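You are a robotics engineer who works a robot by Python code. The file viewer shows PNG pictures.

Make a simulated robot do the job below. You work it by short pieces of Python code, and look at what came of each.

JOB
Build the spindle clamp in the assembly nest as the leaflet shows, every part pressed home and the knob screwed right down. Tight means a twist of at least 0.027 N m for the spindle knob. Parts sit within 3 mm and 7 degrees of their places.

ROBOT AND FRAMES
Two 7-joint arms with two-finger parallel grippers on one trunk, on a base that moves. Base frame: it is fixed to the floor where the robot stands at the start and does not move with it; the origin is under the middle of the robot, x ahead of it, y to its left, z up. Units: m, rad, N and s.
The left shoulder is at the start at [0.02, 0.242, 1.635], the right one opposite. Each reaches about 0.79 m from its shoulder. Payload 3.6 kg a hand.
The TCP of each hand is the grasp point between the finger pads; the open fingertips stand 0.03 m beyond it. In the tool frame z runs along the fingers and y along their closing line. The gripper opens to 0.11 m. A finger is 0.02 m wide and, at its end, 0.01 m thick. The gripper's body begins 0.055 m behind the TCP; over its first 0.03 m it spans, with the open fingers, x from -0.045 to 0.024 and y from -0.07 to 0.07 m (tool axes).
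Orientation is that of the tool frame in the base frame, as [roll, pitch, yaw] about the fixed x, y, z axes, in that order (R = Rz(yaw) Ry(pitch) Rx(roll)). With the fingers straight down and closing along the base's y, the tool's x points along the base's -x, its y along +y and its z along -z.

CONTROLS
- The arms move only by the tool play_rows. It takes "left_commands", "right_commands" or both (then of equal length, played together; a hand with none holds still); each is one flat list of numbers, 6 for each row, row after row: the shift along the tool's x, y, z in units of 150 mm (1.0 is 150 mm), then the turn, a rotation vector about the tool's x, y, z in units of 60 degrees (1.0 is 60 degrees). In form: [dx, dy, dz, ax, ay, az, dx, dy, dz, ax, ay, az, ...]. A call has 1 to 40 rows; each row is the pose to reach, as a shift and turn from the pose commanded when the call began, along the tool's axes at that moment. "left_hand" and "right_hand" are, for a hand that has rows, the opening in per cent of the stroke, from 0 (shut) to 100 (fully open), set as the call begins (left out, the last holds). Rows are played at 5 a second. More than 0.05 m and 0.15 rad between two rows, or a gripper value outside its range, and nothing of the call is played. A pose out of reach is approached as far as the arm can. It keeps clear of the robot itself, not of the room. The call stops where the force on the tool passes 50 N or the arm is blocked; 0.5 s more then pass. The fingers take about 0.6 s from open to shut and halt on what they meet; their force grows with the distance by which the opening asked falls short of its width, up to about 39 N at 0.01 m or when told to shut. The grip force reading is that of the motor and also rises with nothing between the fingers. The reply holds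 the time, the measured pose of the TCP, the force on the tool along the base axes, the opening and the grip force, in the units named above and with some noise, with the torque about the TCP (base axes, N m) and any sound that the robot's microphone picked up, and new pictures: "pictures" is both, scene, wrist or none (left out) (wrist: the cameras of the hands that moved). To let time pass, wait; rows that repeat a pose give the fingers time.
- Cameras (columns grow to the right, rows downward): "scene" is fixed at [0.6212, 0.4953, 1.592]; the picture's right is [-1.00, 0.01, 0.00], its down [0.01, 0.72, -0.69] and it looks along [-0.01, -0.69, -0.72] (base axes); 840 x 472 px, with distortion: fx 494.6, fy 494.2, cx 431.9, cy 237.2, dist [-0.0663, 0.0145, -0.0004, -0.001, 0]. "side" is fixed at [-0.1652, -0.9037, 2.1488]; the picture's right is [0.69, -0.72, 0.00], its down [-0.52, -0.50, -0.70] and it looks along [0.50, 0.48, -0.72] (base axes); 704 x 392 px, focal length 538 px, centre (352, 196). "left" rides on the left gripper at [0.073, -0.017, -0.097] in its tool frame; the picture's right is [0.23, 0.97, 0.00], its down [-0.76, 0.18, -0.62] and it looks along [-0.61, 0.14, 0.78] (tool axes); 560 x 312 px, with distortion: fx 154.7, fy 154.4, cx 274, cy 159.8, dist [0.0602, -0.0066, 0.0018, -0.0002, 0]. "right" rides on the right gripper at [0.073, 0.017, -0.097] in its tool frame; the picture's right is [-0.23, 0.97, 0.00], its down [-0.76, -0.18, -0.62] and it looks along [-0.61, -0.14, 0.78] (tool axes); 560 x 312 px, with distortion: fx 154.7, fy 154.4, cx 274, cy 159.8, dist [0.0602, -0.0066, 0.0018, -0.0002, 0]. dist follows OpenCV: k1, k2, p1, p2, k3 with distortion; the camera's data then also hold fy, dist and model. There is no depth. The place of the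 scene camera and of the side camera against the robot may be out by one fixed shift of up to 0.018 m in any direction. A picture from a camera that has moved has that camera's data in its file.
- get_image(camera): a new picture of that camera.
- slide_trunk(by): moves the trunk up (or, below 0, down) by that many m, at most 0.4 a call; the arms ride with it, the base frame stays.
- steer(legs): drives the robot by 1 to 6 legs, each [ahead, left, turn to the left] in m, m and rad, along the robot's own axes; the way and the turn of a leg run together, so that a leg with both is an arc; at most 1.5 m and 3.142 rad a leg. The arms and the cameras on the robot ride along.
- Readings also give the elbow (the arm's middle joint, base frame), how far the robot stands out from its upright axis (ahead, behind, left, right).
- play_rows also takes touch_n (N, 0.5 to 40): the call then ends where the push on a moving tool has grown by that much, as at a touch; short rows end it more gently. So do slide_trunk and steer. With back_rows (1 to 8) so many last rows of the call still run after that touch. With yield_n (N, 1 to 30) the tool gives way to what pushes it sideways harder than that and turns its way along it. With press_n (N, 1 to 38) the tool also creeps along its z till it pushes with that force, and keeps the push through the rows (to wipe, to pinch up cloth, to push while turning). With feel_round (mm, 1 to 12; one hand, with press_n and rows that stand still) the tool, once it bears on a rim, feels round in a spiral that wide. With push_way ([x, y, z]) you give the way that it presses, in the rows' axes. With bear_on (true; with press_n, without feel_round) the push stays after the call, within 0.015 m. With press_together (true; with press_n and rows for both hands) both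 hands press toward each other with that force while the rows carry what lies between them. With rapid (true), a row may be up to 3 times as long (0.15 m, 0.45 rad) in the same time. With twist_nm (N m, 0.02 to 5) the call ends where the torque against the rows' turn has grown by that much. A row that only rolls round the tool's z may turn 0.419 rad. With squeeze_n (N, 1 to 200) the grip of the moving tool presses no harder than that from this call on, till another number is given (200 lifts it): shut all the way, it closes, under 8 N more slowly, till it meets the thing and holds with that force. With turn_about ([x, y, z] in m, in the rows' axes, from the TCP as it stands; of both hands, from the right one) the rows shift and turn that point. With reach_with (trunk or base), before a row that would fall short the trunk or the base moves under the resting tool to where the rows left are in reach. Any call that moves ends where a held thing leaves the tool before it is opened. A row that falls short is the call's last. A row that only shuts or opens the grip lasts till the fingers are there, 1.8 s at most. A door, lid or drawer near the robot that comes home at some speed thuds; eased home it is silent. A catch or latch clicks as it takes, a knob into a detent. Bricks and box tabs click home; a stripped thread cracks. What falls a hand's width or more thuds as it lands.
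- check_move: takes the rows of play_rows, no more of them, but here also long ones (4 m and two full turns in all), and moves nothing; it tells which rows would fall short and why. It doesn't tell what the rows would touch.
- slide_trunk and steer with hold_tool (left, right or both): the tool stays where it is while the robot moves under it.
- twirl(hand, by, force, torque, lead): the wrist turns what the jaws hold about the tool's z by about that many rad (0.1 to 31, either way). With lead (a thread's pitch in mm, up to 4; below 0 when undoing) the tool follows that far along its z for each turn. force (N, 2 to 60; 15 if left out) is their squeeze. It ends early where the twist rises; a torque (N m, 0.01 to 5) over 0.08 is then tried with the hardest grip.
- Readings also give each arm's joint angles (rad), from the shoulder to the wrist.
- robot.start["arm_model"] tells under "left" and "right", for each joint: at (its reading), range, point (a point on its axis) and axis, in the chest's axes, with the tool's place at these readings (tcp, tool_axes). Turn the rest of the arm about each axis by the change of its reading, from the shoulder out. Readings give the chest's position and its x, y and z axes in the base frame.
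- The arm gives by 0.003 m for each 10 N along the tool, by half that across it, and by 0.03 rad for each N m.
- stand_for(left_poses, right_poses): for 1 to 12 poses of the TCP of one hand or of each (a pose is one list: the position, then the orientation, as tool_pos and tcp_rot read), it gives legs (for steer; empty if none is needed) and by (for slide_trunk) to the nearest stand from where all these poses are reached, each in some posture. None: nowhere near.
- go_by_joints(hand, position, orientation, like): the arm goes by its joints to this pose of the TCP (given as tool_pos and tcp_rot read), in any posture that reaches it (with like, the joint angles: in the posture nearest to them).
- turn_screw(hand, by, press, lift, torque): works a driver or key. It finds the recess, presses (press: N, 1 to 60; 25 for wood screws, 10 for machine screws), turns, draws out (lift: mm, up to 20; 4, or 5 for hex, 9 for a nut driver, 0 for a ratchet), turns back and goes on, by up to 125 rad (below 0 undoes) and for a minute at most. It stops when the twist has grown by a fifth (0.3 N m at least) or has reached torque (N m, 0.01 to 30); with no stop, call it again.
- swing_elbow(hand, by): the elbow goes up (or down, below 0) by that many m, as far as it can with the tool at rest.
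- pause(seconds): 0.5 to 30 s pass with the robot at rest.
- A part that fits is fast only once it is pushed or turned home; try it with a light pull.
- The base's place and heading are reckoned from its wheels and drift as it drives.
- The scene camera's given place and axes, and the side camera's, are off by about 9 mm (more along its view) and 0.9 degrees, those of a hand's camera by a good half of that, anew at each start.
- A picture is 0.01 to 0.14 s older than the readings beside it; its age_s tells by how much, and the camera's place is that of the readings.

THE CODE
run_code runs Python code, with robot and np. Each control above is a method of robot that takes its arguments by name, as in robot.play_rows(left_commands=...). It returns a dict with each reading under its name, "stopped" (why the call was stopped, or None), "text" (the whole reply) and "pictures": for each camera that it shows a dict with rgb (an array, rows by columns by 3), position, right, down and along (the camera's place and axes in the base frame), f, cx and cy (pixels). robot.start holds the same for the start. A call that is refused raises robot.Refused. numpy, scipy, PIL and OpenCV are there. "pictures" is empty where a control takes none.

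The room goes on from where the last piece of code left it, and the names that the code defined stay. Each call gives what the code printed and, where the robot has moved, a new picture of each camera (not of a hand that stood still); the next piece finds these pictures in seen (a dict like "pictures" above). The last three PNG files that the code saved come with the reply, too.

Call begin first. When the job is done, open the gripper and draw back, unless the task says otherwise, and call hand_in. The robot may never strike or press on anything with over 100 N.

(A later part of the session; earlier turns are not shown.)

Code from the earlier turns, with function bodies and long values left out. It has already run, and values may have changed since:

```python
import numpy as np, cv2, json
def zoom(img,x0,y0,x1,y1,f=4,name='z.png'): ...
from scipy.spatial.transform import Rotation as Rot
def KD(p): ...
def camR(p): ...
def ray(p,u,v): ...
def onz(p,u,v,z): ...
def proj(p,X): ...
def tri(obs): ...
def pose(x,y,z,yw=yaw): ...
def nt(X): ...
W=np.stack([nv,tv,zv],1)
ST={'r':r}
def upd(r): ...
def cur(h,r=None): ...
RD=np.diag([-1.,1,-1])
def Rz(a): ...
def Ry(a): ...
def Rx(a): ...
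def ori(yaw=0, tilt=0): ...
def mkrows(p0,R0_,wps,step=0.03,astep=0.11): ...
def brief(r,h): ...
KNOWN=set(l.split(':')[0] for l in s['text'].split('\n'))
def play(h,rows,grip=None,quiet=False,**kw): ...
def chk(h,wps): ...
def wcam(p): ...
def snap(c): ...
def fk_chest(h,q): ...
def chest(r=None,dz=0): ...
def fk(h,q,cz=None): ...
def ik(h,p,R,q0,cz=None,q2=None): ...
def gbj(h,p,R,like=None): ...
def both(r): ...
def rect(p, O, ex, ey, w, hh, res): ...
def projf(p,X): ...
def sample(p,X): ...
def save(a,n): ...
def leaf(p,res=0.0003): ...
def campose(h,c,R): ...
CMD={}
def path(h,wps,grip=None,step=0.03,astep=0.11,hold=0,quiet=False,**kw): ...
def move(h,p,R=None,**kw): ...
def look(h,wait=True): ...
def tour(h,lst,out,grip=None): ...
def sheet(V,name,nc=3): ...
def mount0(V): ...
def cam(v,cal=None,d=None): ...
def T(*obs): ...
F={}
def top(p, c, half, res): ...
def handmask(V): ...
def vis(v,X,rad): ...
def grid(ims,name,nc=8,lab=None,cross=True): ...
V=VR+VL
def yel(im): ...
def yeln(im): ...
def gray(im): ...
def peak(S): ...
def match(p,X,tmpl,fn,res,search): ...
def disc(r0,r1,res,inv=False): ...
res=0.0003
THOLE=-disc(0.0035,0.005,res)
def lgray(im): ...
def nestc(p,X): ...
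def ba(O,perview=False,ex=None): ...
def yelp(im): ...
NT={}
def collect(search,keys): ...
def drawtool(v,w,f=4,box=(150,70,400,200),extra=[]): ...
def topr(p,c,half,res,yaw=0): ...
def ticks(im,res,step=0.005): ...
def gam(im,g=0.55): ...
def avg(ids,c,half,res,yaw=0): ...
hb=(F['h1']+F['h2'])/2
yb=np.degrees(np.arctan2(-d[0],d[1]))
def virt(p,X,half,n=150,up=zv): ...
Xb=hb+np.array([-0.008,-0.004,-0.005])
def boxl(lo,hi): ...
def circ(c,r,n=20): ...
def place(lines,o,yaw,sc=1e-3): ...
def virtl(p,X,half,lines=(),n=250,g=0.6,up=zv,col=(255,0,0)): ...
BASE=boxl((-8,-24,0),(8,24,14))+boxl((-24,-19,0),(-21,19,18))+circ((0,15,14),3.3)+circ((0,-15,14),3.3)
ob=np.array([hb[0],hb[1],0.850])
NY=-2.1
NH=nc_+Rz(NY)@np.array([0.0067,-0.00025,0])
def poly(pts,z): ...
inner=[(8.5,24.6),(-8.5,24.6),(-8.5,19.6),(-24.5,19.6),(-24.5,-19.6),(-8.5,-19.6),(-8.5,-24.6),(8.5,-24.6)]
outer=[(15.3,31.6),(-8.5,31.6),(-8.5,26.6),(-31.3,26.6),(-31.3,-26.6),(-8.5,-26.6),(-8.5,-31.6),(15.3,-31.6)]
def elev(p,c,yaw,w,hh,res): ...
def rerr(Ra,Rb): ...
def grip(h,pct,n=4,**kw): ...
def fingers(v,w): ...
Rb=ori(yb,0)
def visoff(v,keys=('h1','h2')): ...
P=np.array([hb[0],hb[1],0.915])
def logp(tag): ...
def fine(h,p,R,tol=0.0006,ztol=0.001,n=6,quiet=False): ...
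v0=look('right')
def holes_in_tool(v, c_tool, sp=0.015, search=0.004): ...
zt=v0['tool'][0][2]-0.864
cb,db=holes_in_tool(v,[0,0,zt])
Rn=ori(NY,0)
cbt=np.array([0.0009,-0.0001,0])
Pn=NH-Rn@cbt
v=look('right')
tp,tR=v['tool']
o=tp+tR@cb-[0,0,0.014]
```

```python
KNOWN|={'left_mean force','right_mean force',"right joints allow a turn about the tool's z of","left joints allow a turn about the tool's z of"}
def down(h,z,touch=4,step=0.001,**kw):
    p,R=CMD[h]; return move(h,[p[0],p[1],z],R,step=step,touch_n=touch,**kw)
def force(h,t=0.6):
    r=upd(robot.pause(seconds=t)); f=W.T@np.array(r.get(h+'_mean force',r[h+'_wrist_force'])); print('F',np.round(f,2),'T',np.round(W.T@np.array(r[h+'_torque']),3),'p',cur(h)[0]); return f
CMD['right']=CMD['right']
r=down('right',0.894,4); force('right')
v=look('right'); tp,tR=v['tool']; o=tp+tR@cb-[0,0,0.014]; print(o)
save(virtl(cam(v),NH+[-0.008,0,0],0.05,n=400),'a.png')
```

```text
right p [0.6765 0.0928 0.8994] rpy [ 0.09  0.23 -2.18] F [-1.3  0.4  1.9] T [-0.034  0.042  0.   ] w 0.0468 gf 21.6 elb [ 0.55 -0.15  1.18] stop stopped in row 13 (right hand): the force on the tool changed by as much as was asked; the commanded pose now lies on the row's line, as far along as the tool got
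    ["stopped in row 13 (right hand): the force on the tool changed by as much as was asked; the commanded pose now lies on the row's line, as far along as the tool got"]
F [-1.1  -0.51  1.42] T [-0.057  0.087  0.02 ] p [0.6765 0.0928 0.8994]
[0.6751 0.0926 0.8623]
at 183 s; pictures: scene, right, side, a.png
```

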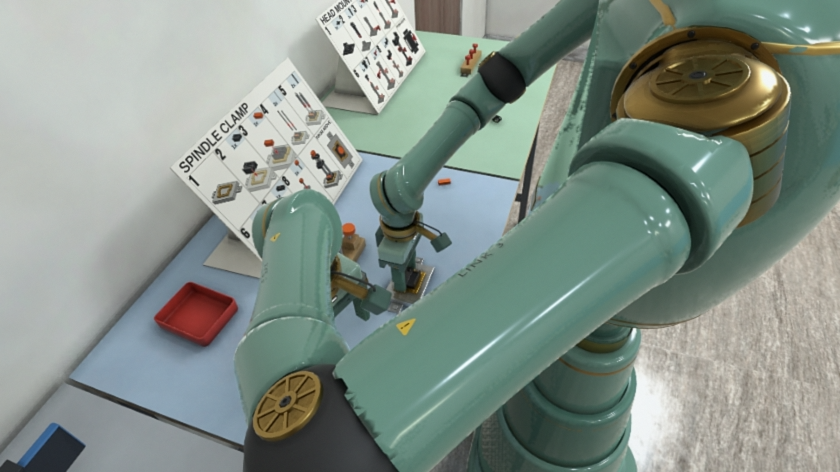

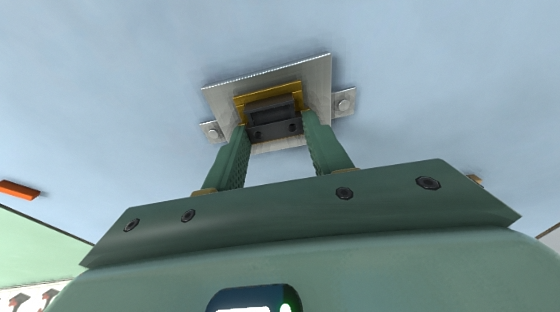

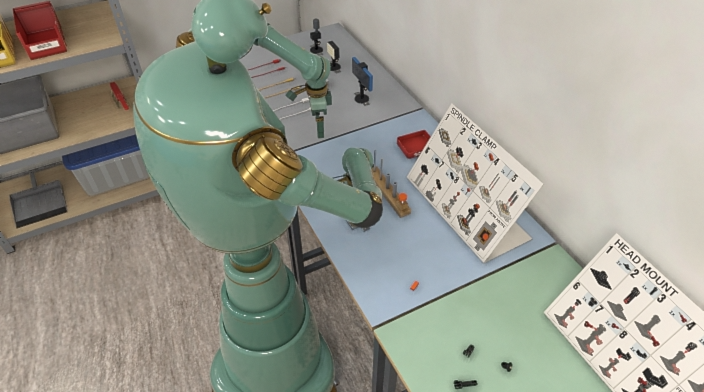

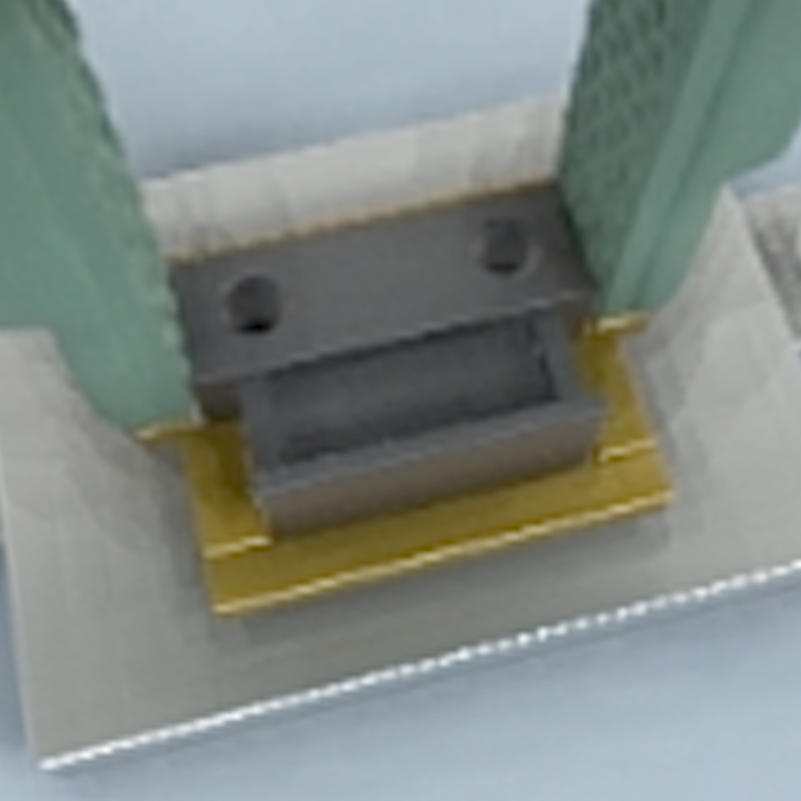

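```python
r=move('right',CMD['right'][0],Rn,hold=8,press_n=12); force('right')
```

```text
right p [0.6759 0.0929 0.8994] rpy [-0.09 -0.23 -2.18] F [-2.6 -3.1 11.5] T [0.003 0.199 0.03 ] w 0.0468 gf 22.4 elb [ 0.55 -0.15  1.18] stop None
    ['heard: snap']
F [-2.26 -3.05 11.7 ] T [ 0.015  0.193 -0.01 ] p [0.6759 0.0929 0.8994]
at 186 s; pictures: scene, side
```

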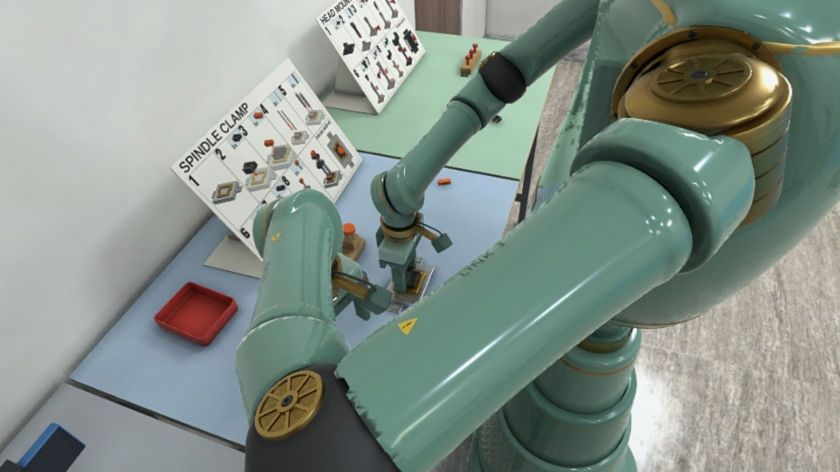

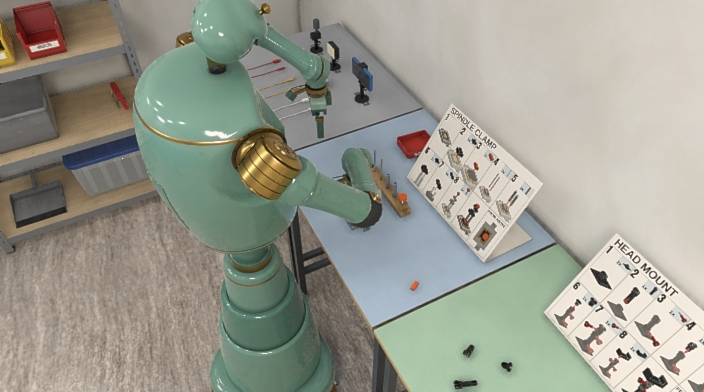

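```python
def rel(h,d,**kw): return move(h,CMD[h][0]+np.array(d),**kw)
rel('right',[-0.0003,-0.0004,0.0032],hold=2,quiet=True); force('right')
rel('right',[0,0,0.0012],hold=2,quiet=True); force('right')
```

```text
F [ 1.73 -0.44  3.16] T [0.032 0.208 0.06 ] p [0.6759 0.0929 0.8994]
F [2.88 0.68 1.26] T [0.024 0.164 0.01 ] p [0.6759 0.093  0.8994]
at 189 s; pictures: scene, side
```

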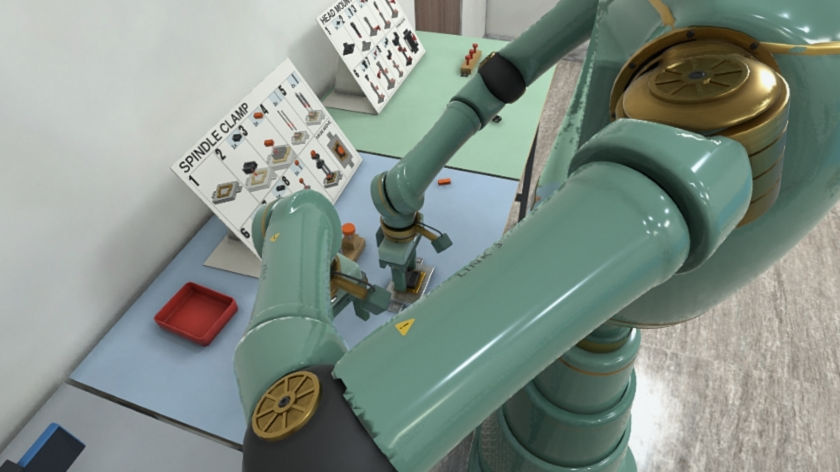

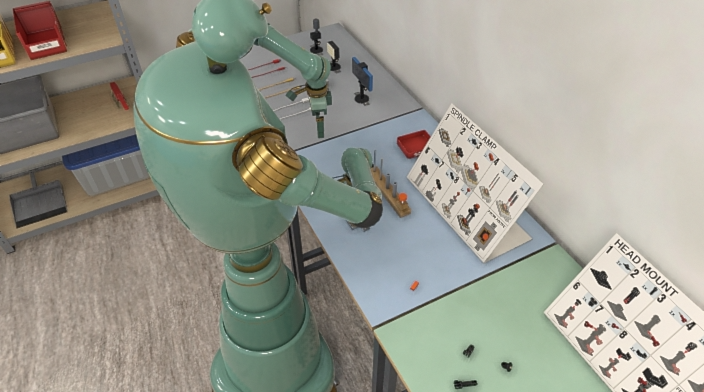

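```python
rel('right',[0.0003,0,0.0012],hold=2,quiet=True); f=force('right')
if f[2]>-1.2:
    rel('right',[0,0,0.0008],hold=2,quiet=True); f=force('right')
```

```text
F [-0.48 -0.06 -2.26] T [0.027 0.154 0.01 ] p [0.6759 0.093  0.8994]
at 190 s; pictures: scene, side
```

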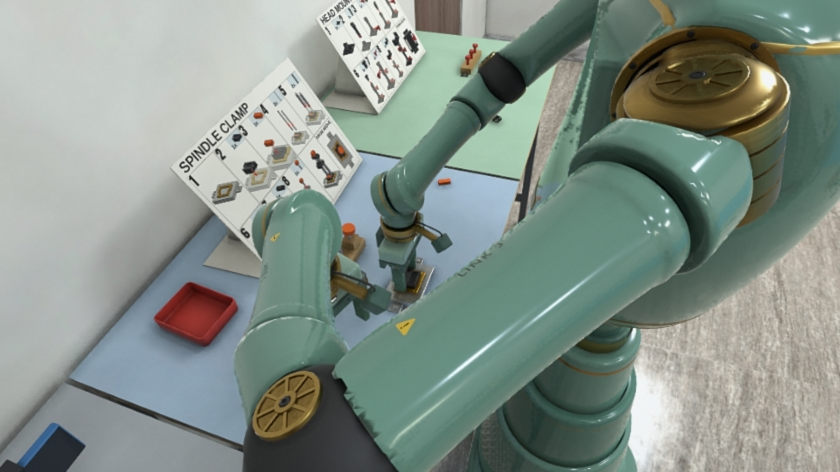

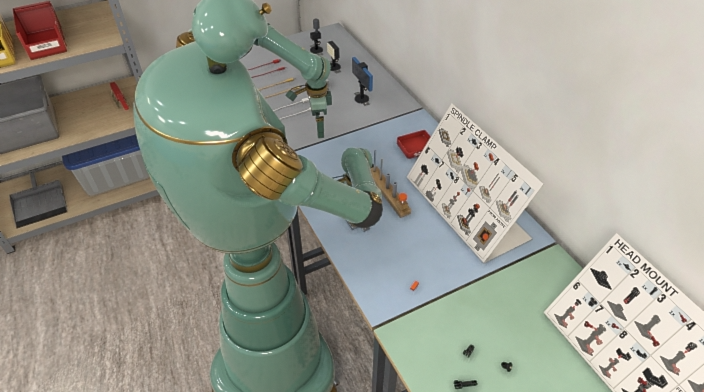

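```python
rel('right',[0,0,-0.001],quiet=True)
grip('right',70,n=4,quiet=True)
rel('right',[0,0,0.05],step=0.015)
def sync(h,p=None,R=None):
    if p is None: p=cur(h)[0]
    if R is None: R=cur(h)[1]
    a=dict(hand=h,position=[float(x) for x in W@np.array(p)],orientation=[float(x) for x in Rot.from_matrix(W@R).as_euler('xyz')],like=[float(x) for x in ST['r'][h+'_joint angles']])
    r=upd(robot.go_by_joints(**a)); CMD[h]=(np.array(p,float),R)
    if r['stopped']: brief(r,h)
    return r
sync('right',[0.69,0.093,0.95],Rn)
VB=[]
tour('right',[([0.705,0.093,0.935],0,0),([0.69,0.12,0.935],40,0),([0.675,0.12,0.935],88,0),([0.68,0.04,0.935],0,0)],VB,grip=100)
def locate(v,keys=('n1','n2','n3','n4')):
    p=cam(v,d=np.zeros(6)); ds=[]
    for k in keys:
        if vis(v,F[k],0.01):
            Y,sc_=match(p,F[k],NT[k],yeln,res,0.003)
            if sc_>0.7: ds.append(F[k]-Y)
    return np.mean(ds,0) if ds else None
HZ=0.876
obs={1:[],-1:[]}
for v in VB:
    p=cam(v)
    for sg in (1,-1):
        X=NH+Rz(NY)@[0,sg*0.015,0]; X[2]=HZ
        Y,sc_=match(p,X,THOLE,lgray,res,0.003); print(sg,Y,round(sc_,2)); u,w=projf(p,Y); obs[sg].append((p,float(u),float(w)))
for sg in obs: print(tri(obs[sg]))
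oB=NH*[1,1,0]+[0,0,0.862]
grid([virtl(cam(v),oB+[-0.008,0,0.008],0.045,place(BASE,oB,NY)) for v in VB],'a.png',2,None,False)
```

```text
right p [0.6751 0.0917 0.9492] rpy [-0.15 -0.34 -2.18] F [ 0.5  1.  -0.6] T [ 0.003 -0.01  -0.01 ] w 0.0769 gf 0.1 elb [ 0.57 -0.17  1.19] stop None
   err mm [-0.8 -0.9 -4.8]
1 [0.6749 0.1086 0.876 ] 0.97
-1 [0.6737 0.0792 0.876 ] 0.9
1 [0.6752 0.108  0.876 ] 0.87
-1 [0.6744 0.0784 0.876 ] 0.96
1 [0.6747 0.1065 0.876 ] 0.85
-1 [0.6737 0.0767 0.876 ] 0.9
1 [0.6748 0.1073 0.876 ] 0.89
-1 [0.6735 0.0775 0.876 ] 0.86
(array([0.6756, 0.1082, 0.8728]), [0.0003, 0.0004, 0.0009, 0.0003])
(array([0.6748, 0.078 , 0.8717]), [0.0005, 0.0007, 0.001, 0.0003])
at 203 s; pictures: scene, right, side, a.png
```

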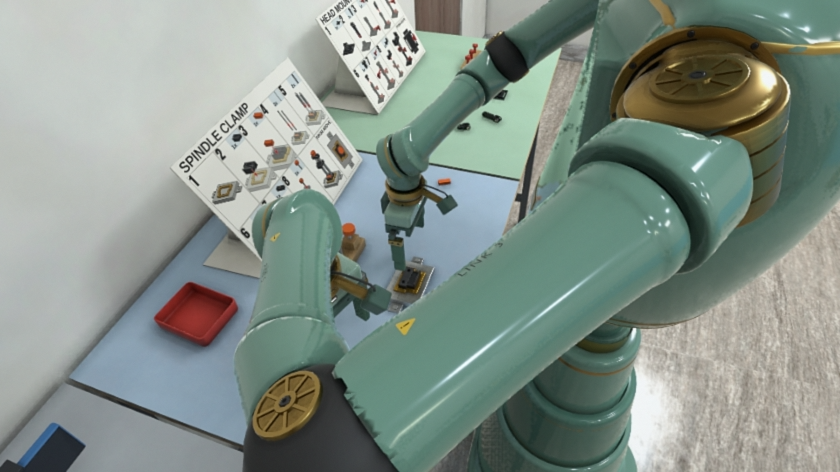

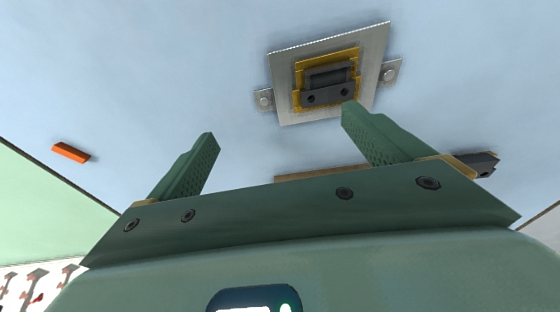

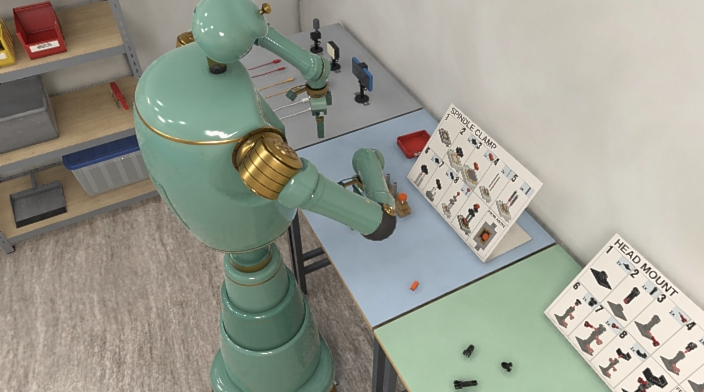

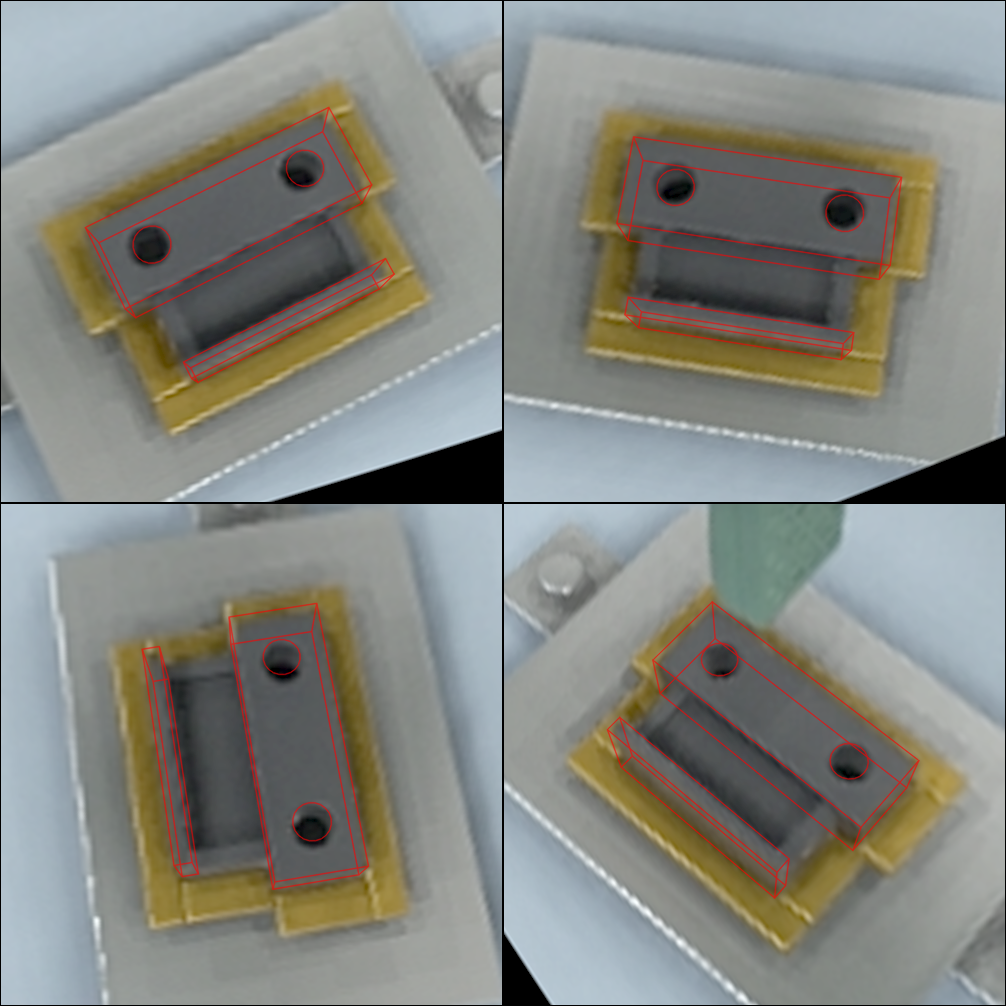

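```python
H1=np.array([0.6750,0.1080,0.876]);H2=np.array([0.6739,0.0780,0.876]); HC=(H1+H2)/2
VP=[]
move('right',[0.69,-0.1,0.96],ori(20),quiet=True)
tour('right',[([0.70,-0.227,0.915],10,0),([0.69,-0.21,0.915],70,0),([0.678,-0.215,0.915],116,0)],VP)
oP=np.array([0.6838,-0.2268,0.850]); PY=116
PAD=boxl((-6,-15,0),(6,15,10))
grid([virtl(cam(v),oP+[0,0,0.005],0.025,place(PAD,oP,PY),g=1,col=(0,0,255)) for v in VP]+[ticks(topr(cam(v),oP+[0,0,0.01],0.025,0.0001,PY),0.0001) for v in VP],'a.png',3,None,False)
```

```text
at 212 s; pictures: scene, right, side, a.png
```

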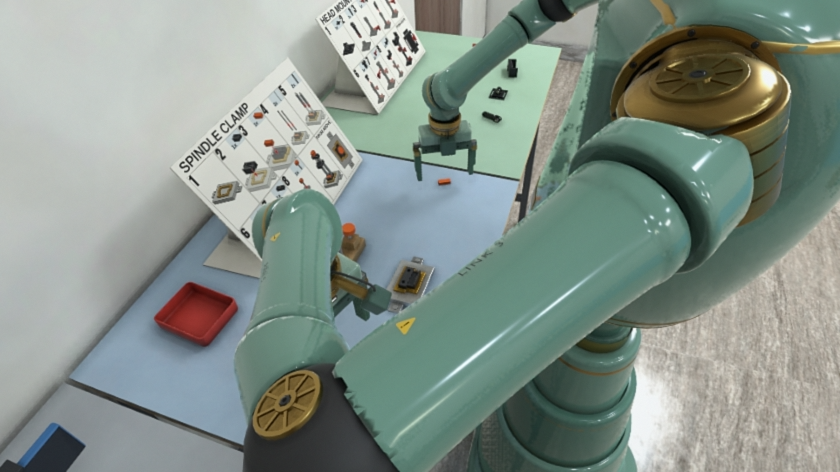

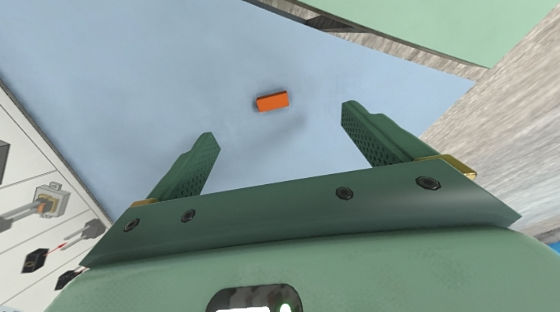

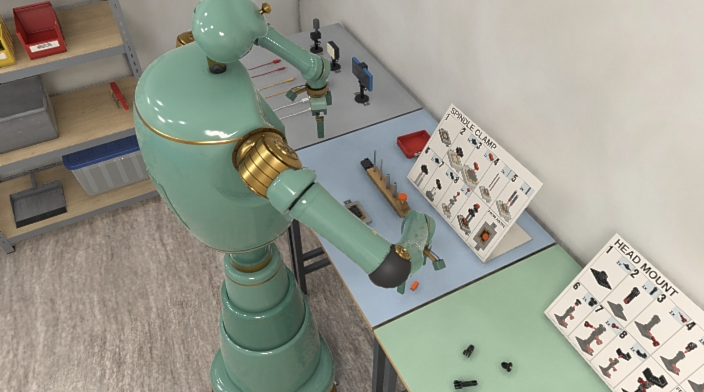

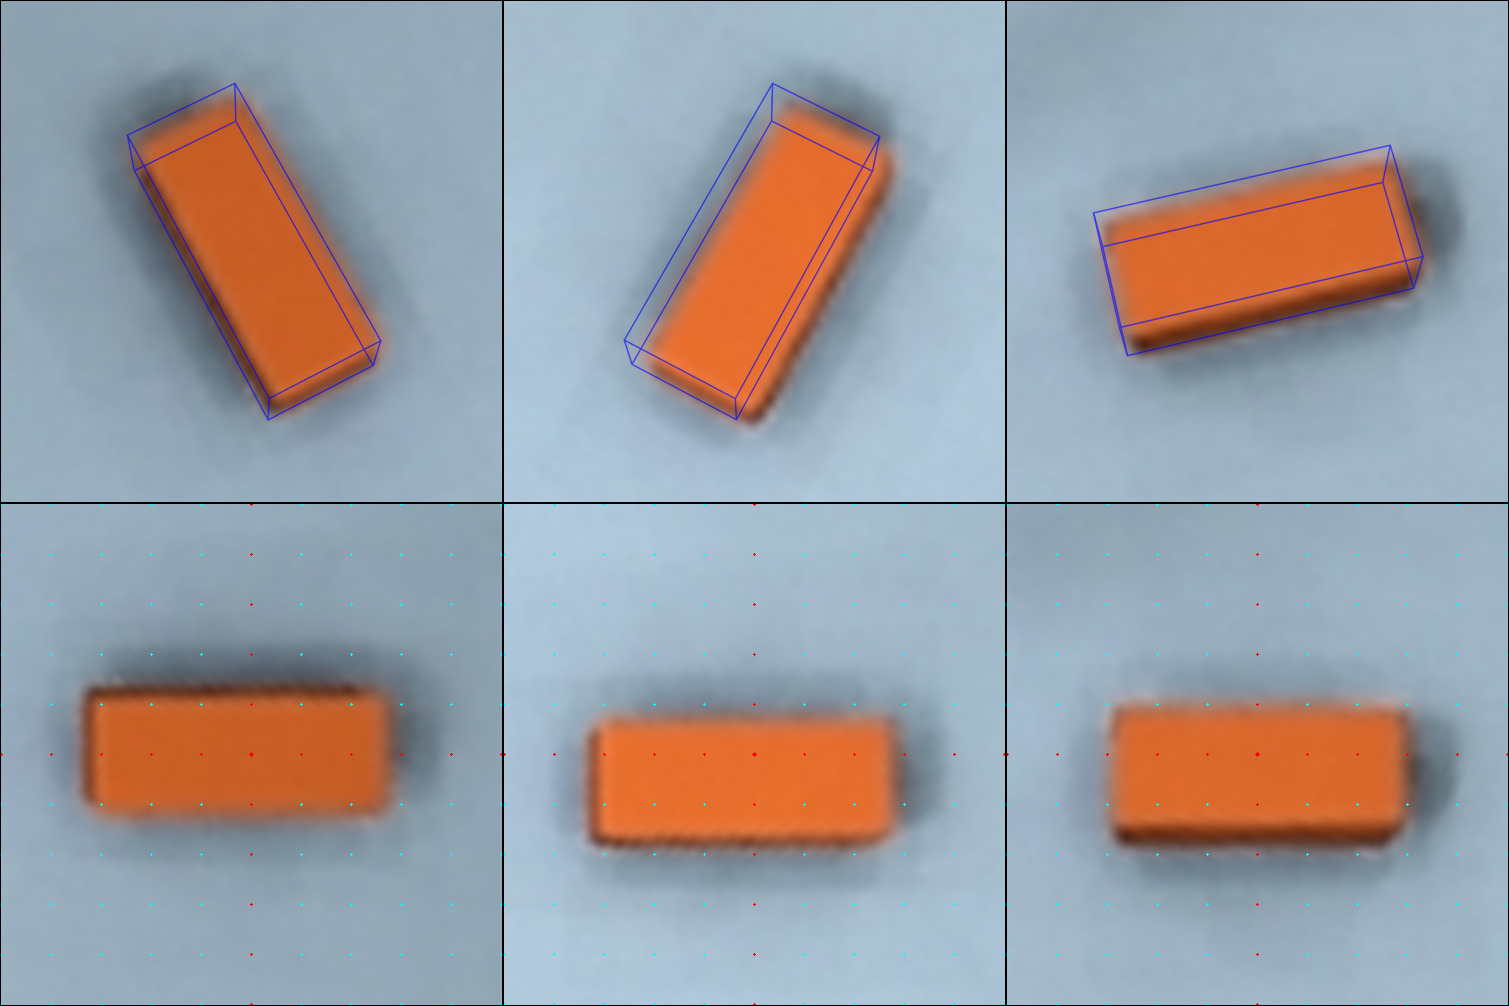

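```python
def orange(im): im=im.astype(np.float32); return (im[...,0]-im[...,2])/(im[...,0]+im[...,2]+20)
vs=[v for v in V+VB+VP if vis(v,oP,0.016)]
print(len(vs))
PAD8=boxl((-6,-15,0),(6,15,8))
oP=np.array([0.6838,-0.2268,0.850])+Rz(116)@[-0.0007,0.0005,0]
ob_=[V[30],V[1],V[5],V[7],V[6],VB[3],V[0],V[17]]
grid([virtl(cam(v),oP+[0,0,0.005],0.02,place(PAD8,oP,PY),n=180,g=1,col=(0,0,255)) for v in ob_],'a.png',4,None,False)
BASE2=BASE+boxl((-21,-19,0),(-8,-15.5,10))+boxl((-21,15.5,0),(-8,19,10))+poly([(-21,-15.5),(-8,-15.5),(-8,15.5),(-21,15.5)],8)
grid([virtl(cam(V[i]),Xb,0.03,place(BASE2,ob,yb) if k else [],g=0.5) for k in (0,1) for i in (5,22,30)],'b.png',3,None,False)
```

```text
8
at 212 s; pictures: a.png, b.png
```

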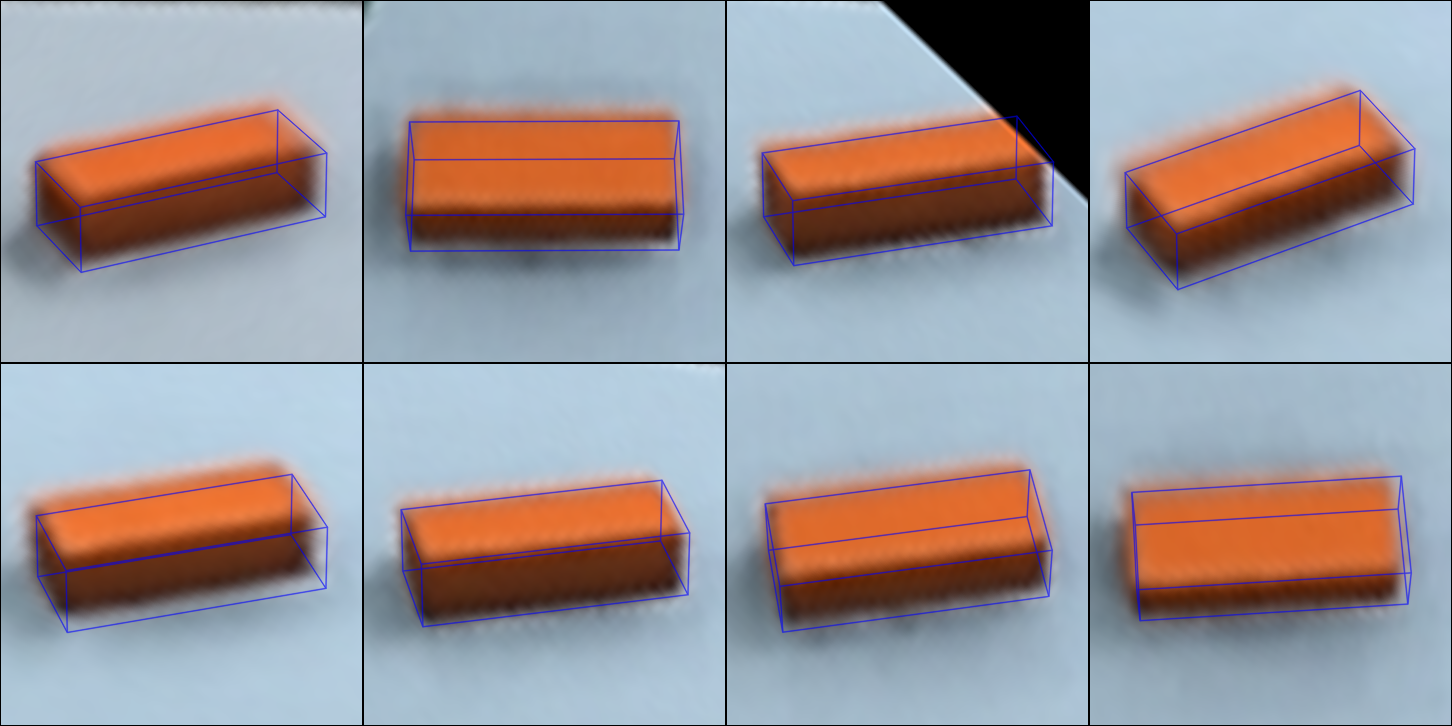

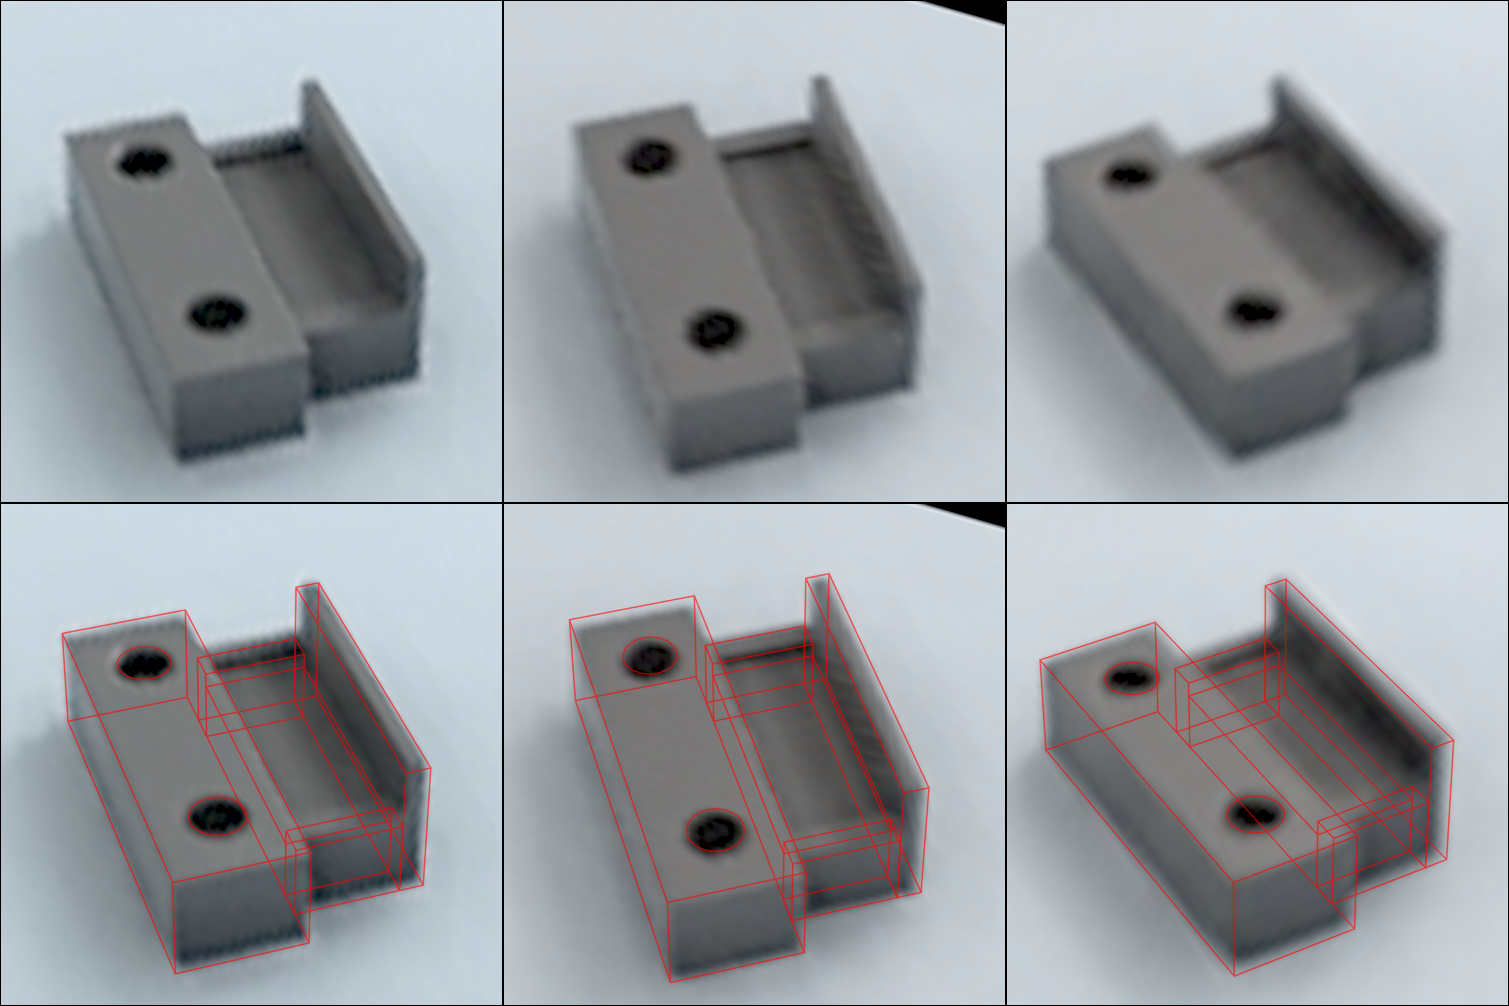

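```python
Rp=ori(116,0)
oP=np.array([0.6838,-0.2268,0.850])+Rz(116)@[-0.0002,0.0005,0]
Pp=oP-Rp@[0.005,0,0]; Pp[2]=0.895
move('right',Pp+[0,0,0.01],Rp,grip=42,quiet=True)
fine('right',Pp,Rp)
r=down('right',0.876,3); f=force('right'); zt=cur('right')[0][2]; print('touch z',zt)
v=look('right'); save(virtl(cam(v),oP+[0,0,0.005],0.04,place(PAD8,oP,PY)+fingers(v,ST['r']['right_grip_width']),n=400,g=1,col=(0,0,255)),'a.png')
```

```text
fine right it 5 err [0.3 0.3 0.3] [ 0.04  0.18 -0.09] cmd off [-0.1  0.2 -0.4]
right p [ 0.6821 -0.2223  0.8797] rpy [  0.15  -0.11 115.91] F [-1.4  0.6  1.8] T [-0.026 -0.018  0.01 ] w 0.0465 gf 0.1 elb [ 0.49 -0.36  1.24] stop stopped in row 17 (right hand): the force on the tool changed by as much as was asked; the commanded pose now lies on the row's line, as far along as the tool got
    ["stopped in row 17 (right hand): the force on the tool changed by as much as was asked; the commanded pose now lies on the row's line, as far along as the tool got"]
F [-0.89  0.08  1.14] T [ 0.009 -0.029  0.01 ] p [ 0.6822 -0.2222  0.8797]
touch z 0.8797
at 222 s; pictures: scene, right, side, a.png
```

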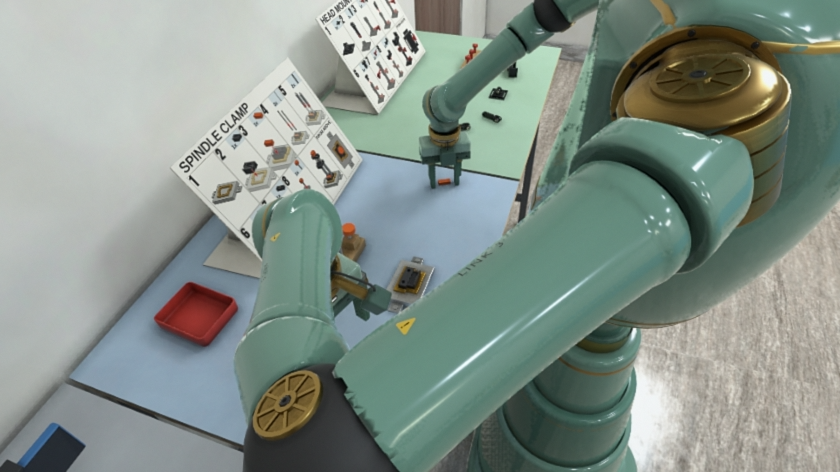

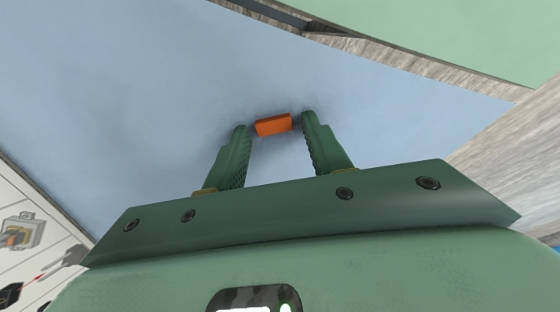

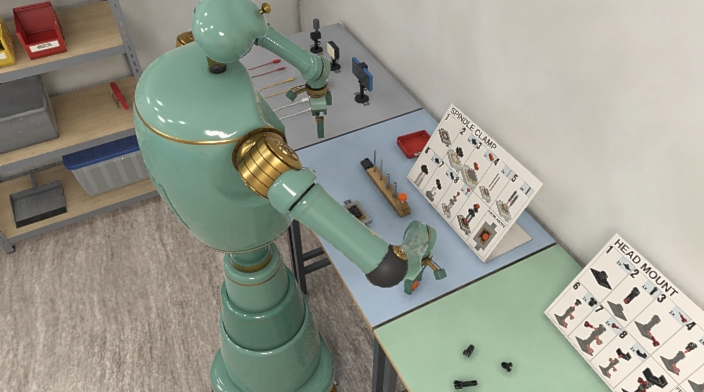

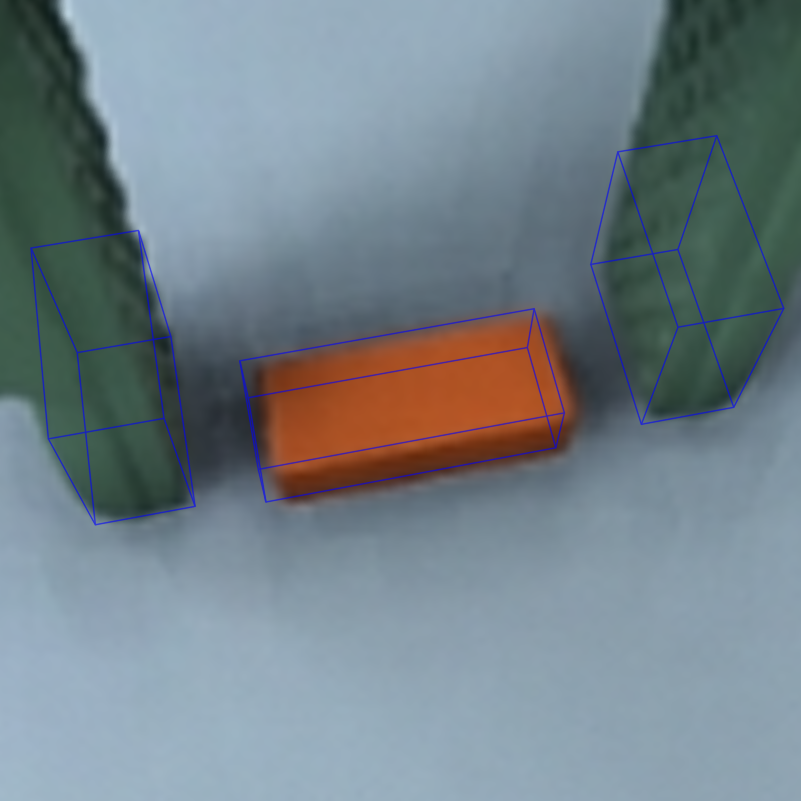

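```python
Pp=cur('right')[0].copy(); Pp[2]=0.8839; Pp+=Rp@[0,-0.001,0]
fine('right',Pp,Rp,tol=0.0008,ztol=0.0004,n=10)
r=grip('right',0,n=7,squeeze_n=15); zg=cur('right')[0][2]; print('grip z',zg)
v0=look('right')
r=move('right',Pp+[0,0,0.04],Rp,step=0.01)
v=look('right')
def padview(v,x,y,zb):
    tp,tR=v['tool']; o=tp+tR@np.array([x,y,zb]); return virtl(cam(v),o+[0,0,0.004],0.03,place(PAD8,o,tR@RD.T)+fingers(v,0.029),n=350,g=1,col=(0,0,255))
zb=zg-0.8497
save(np.hstack([padview(v0,0.0056,0,zb),padview(v,0.0056,0,zb)]),'a.png')
```

```text
fine right it 0 err [0.7 0.7 0. ] [ 0.04  0.18 -0.09] cmd off [0. 0. 0.]
right p [ 0.6835 -0.2209  0.8842] rpy [ -0.38   0.   115.86] F [ 0.   0.  -0.3] T [0.004 0.022 0.03 ] w 0.0291 gf 14.7 elb [ 0.48 -0.36  1.24] stop None
   err mm [0.2 0.8 0.3]
grip z 0.8842
right p [ 0.6829 -0.2212  0.9245] rpy [ -0.38   0.   115.86] F [-0.7 -0.7  0. ] T [ 0.025 -0.013 -0.02 ] w 0.0291 gf 15.3 elb [ 0.48 -0.37  1.26] stop None
   err mm [-0.5  0.5  0.6]
at 228 s; pictures: scene, right, side, a.png
```

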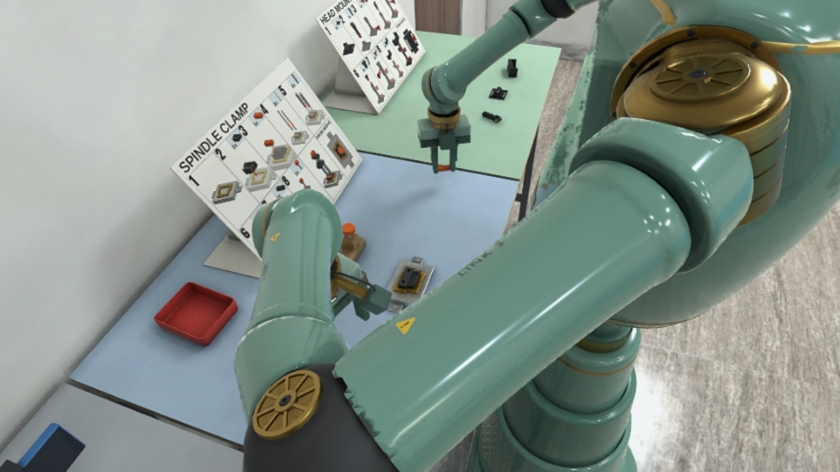

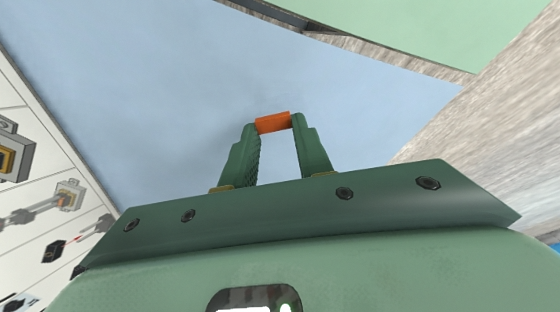

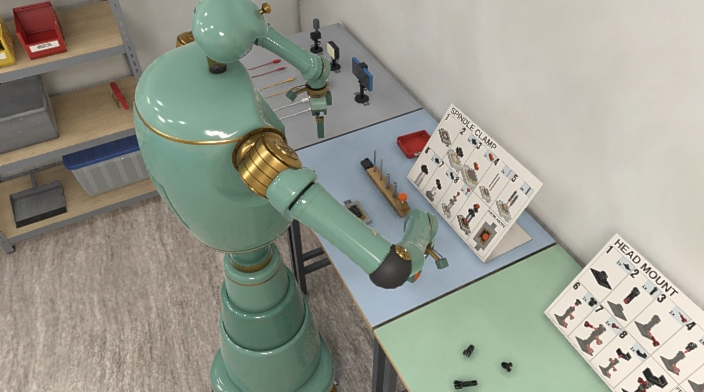

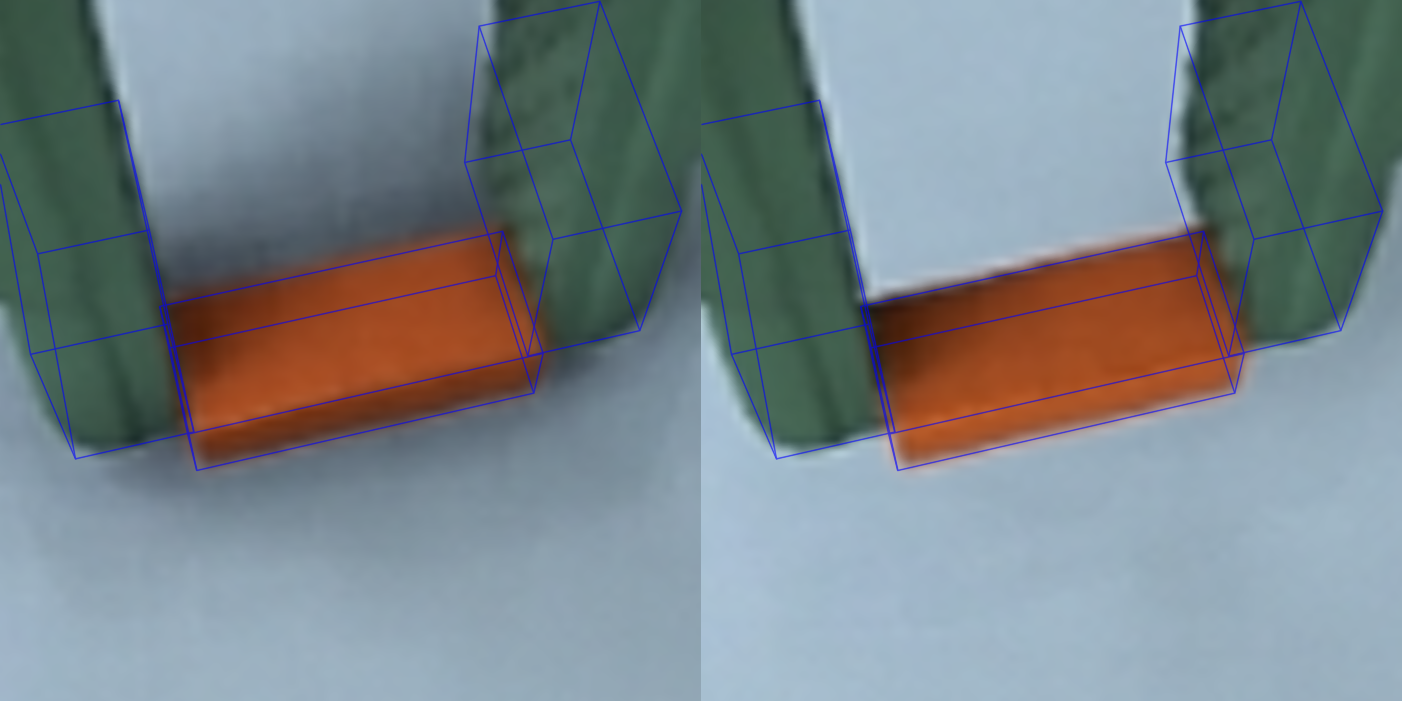

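```python
PT=HC+Rz(NY)@[-0.0145,0,0]
Pq=PT-Rn@[0.0053,0,0]; Pq[2]=0.918
move('right',[0.68,-0.1,0.95],ori(50),quiet=True)
move('right',Pq+[0,0,0.025],Rn,quiet=True)
sync('right',Pq+[0,0,0.02],Rn)
fine('right',Pq,Rn,tol=0.0005)
v=look('right'); tp,tR=v['tool']; o=tp+tR@np.array([0.0053,0,zb]); oB=HC*[1,1,0]+[0,0,0.862]
save(virtl(cam(v),PT,0.04,place(PAD8,o,tR@RD.T)+place(BASE+poly(outer,4),oB,NY),n=450,g=0.7,col=(0,0,255)),'a.png')
```

```text
fine right it 0 err [ 0.2 -0.5 -0.5] [-0.2   0.24  0.03] cmd off [0. 0. 0.]
at 235 s; pictures: scene, right, side, a.png
```

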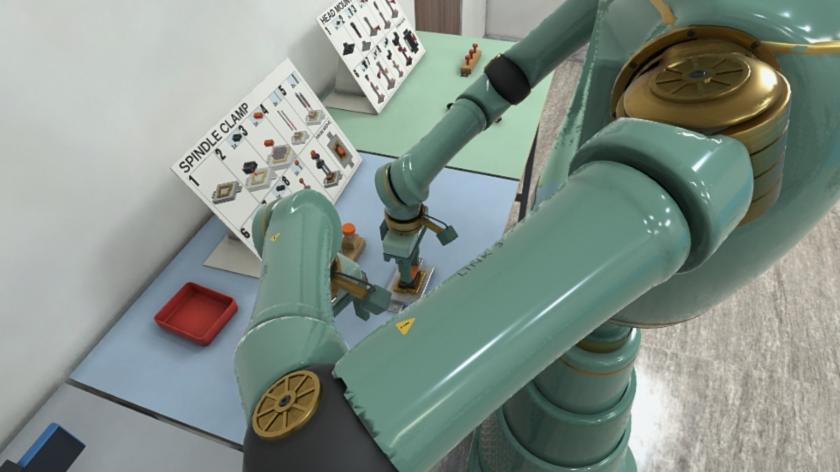

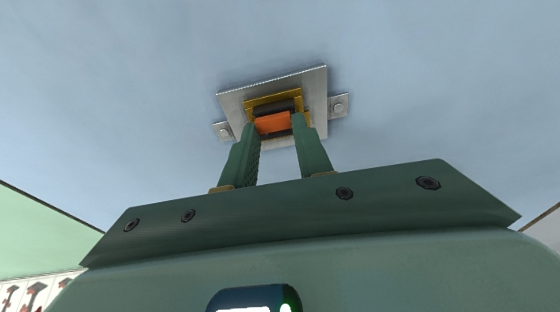

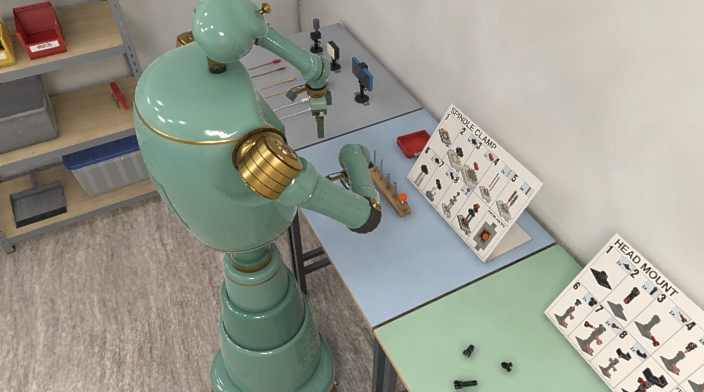

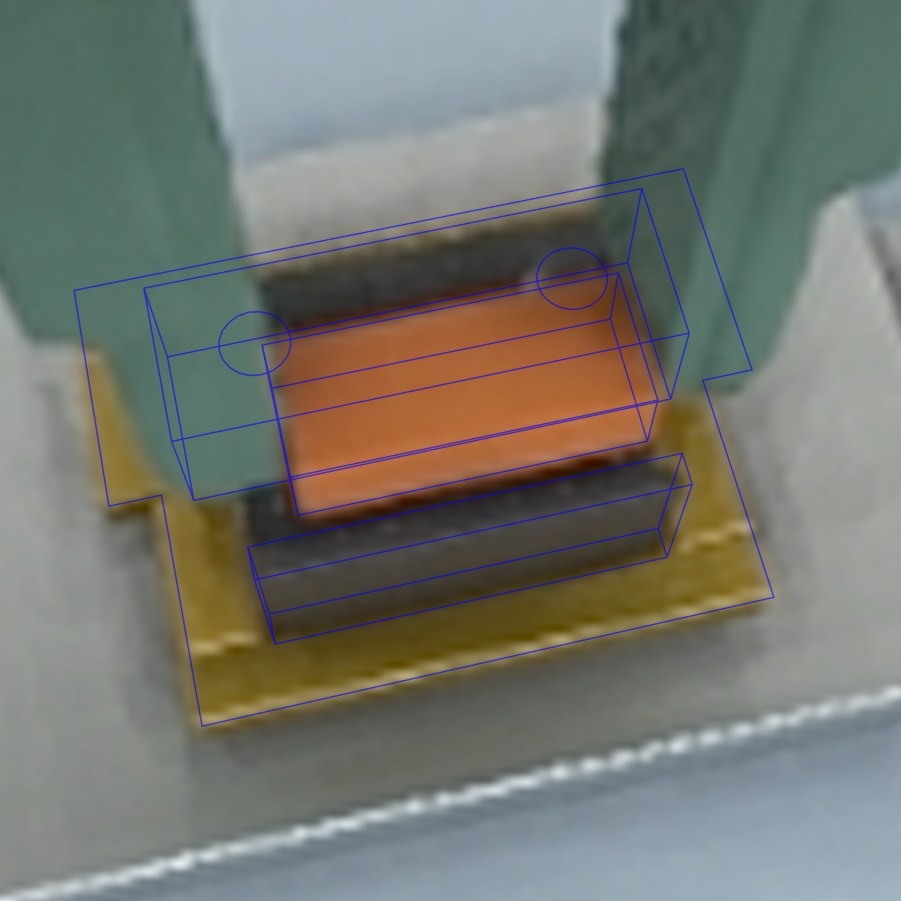

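```python
r=path('right',[(Pq+[0,0.0009,-0.001],Rn),(Pq+[0,0.0009,-0.016],Rn)],step=0.001,touch_n=2.5); force('right')
v=look('right'); tp,tR=v['tool']; o=tp+tR@np.array([0.0053,0,zb]); print('pad bottom',o,'rel',Rz(-NY)@(o-oB)*1e3)
save(np.hstack([virtl(cam(v),PT,0.04,place(PAD8,o,tR@RD.T)+place(BASE+poly(outer,4),oB,NY),n=350,g=0.7,col=(0,0,255)),virtl(cam(v),PT,0.04,n=350)]),'a.png')
```

```text
right p [0.6624 0.0943 0.9064] rpy [-0.15  0.11 -2.24] F [-0.7 -1.5  1.2] T [ 0.034 -0.011 -0.02 ] w 0.0291 gf 15.4 elb [ 0.54 -0.16  1.17] stop stopped in row 17 (right hand): the force on the tool changed by as much as was asked; the commanded pose now lies on the row's line, as far along as the tool got
    ["stopped in row 17 (right hand): the force on the tool changed by as much as was asked; the commanded pose now lies on the row's line, as far along as the tool got"]
F [-0.65 -0.98  1.59] T [0.016 0.015 0.03 ] p [0.6624 0.0943 0.9064]
pad bottom [0.6572 0.0944 0.8719] rel [-17.3018   0.721    9.9109]
at 240 s; pictures: scene, right, side, a.png
```

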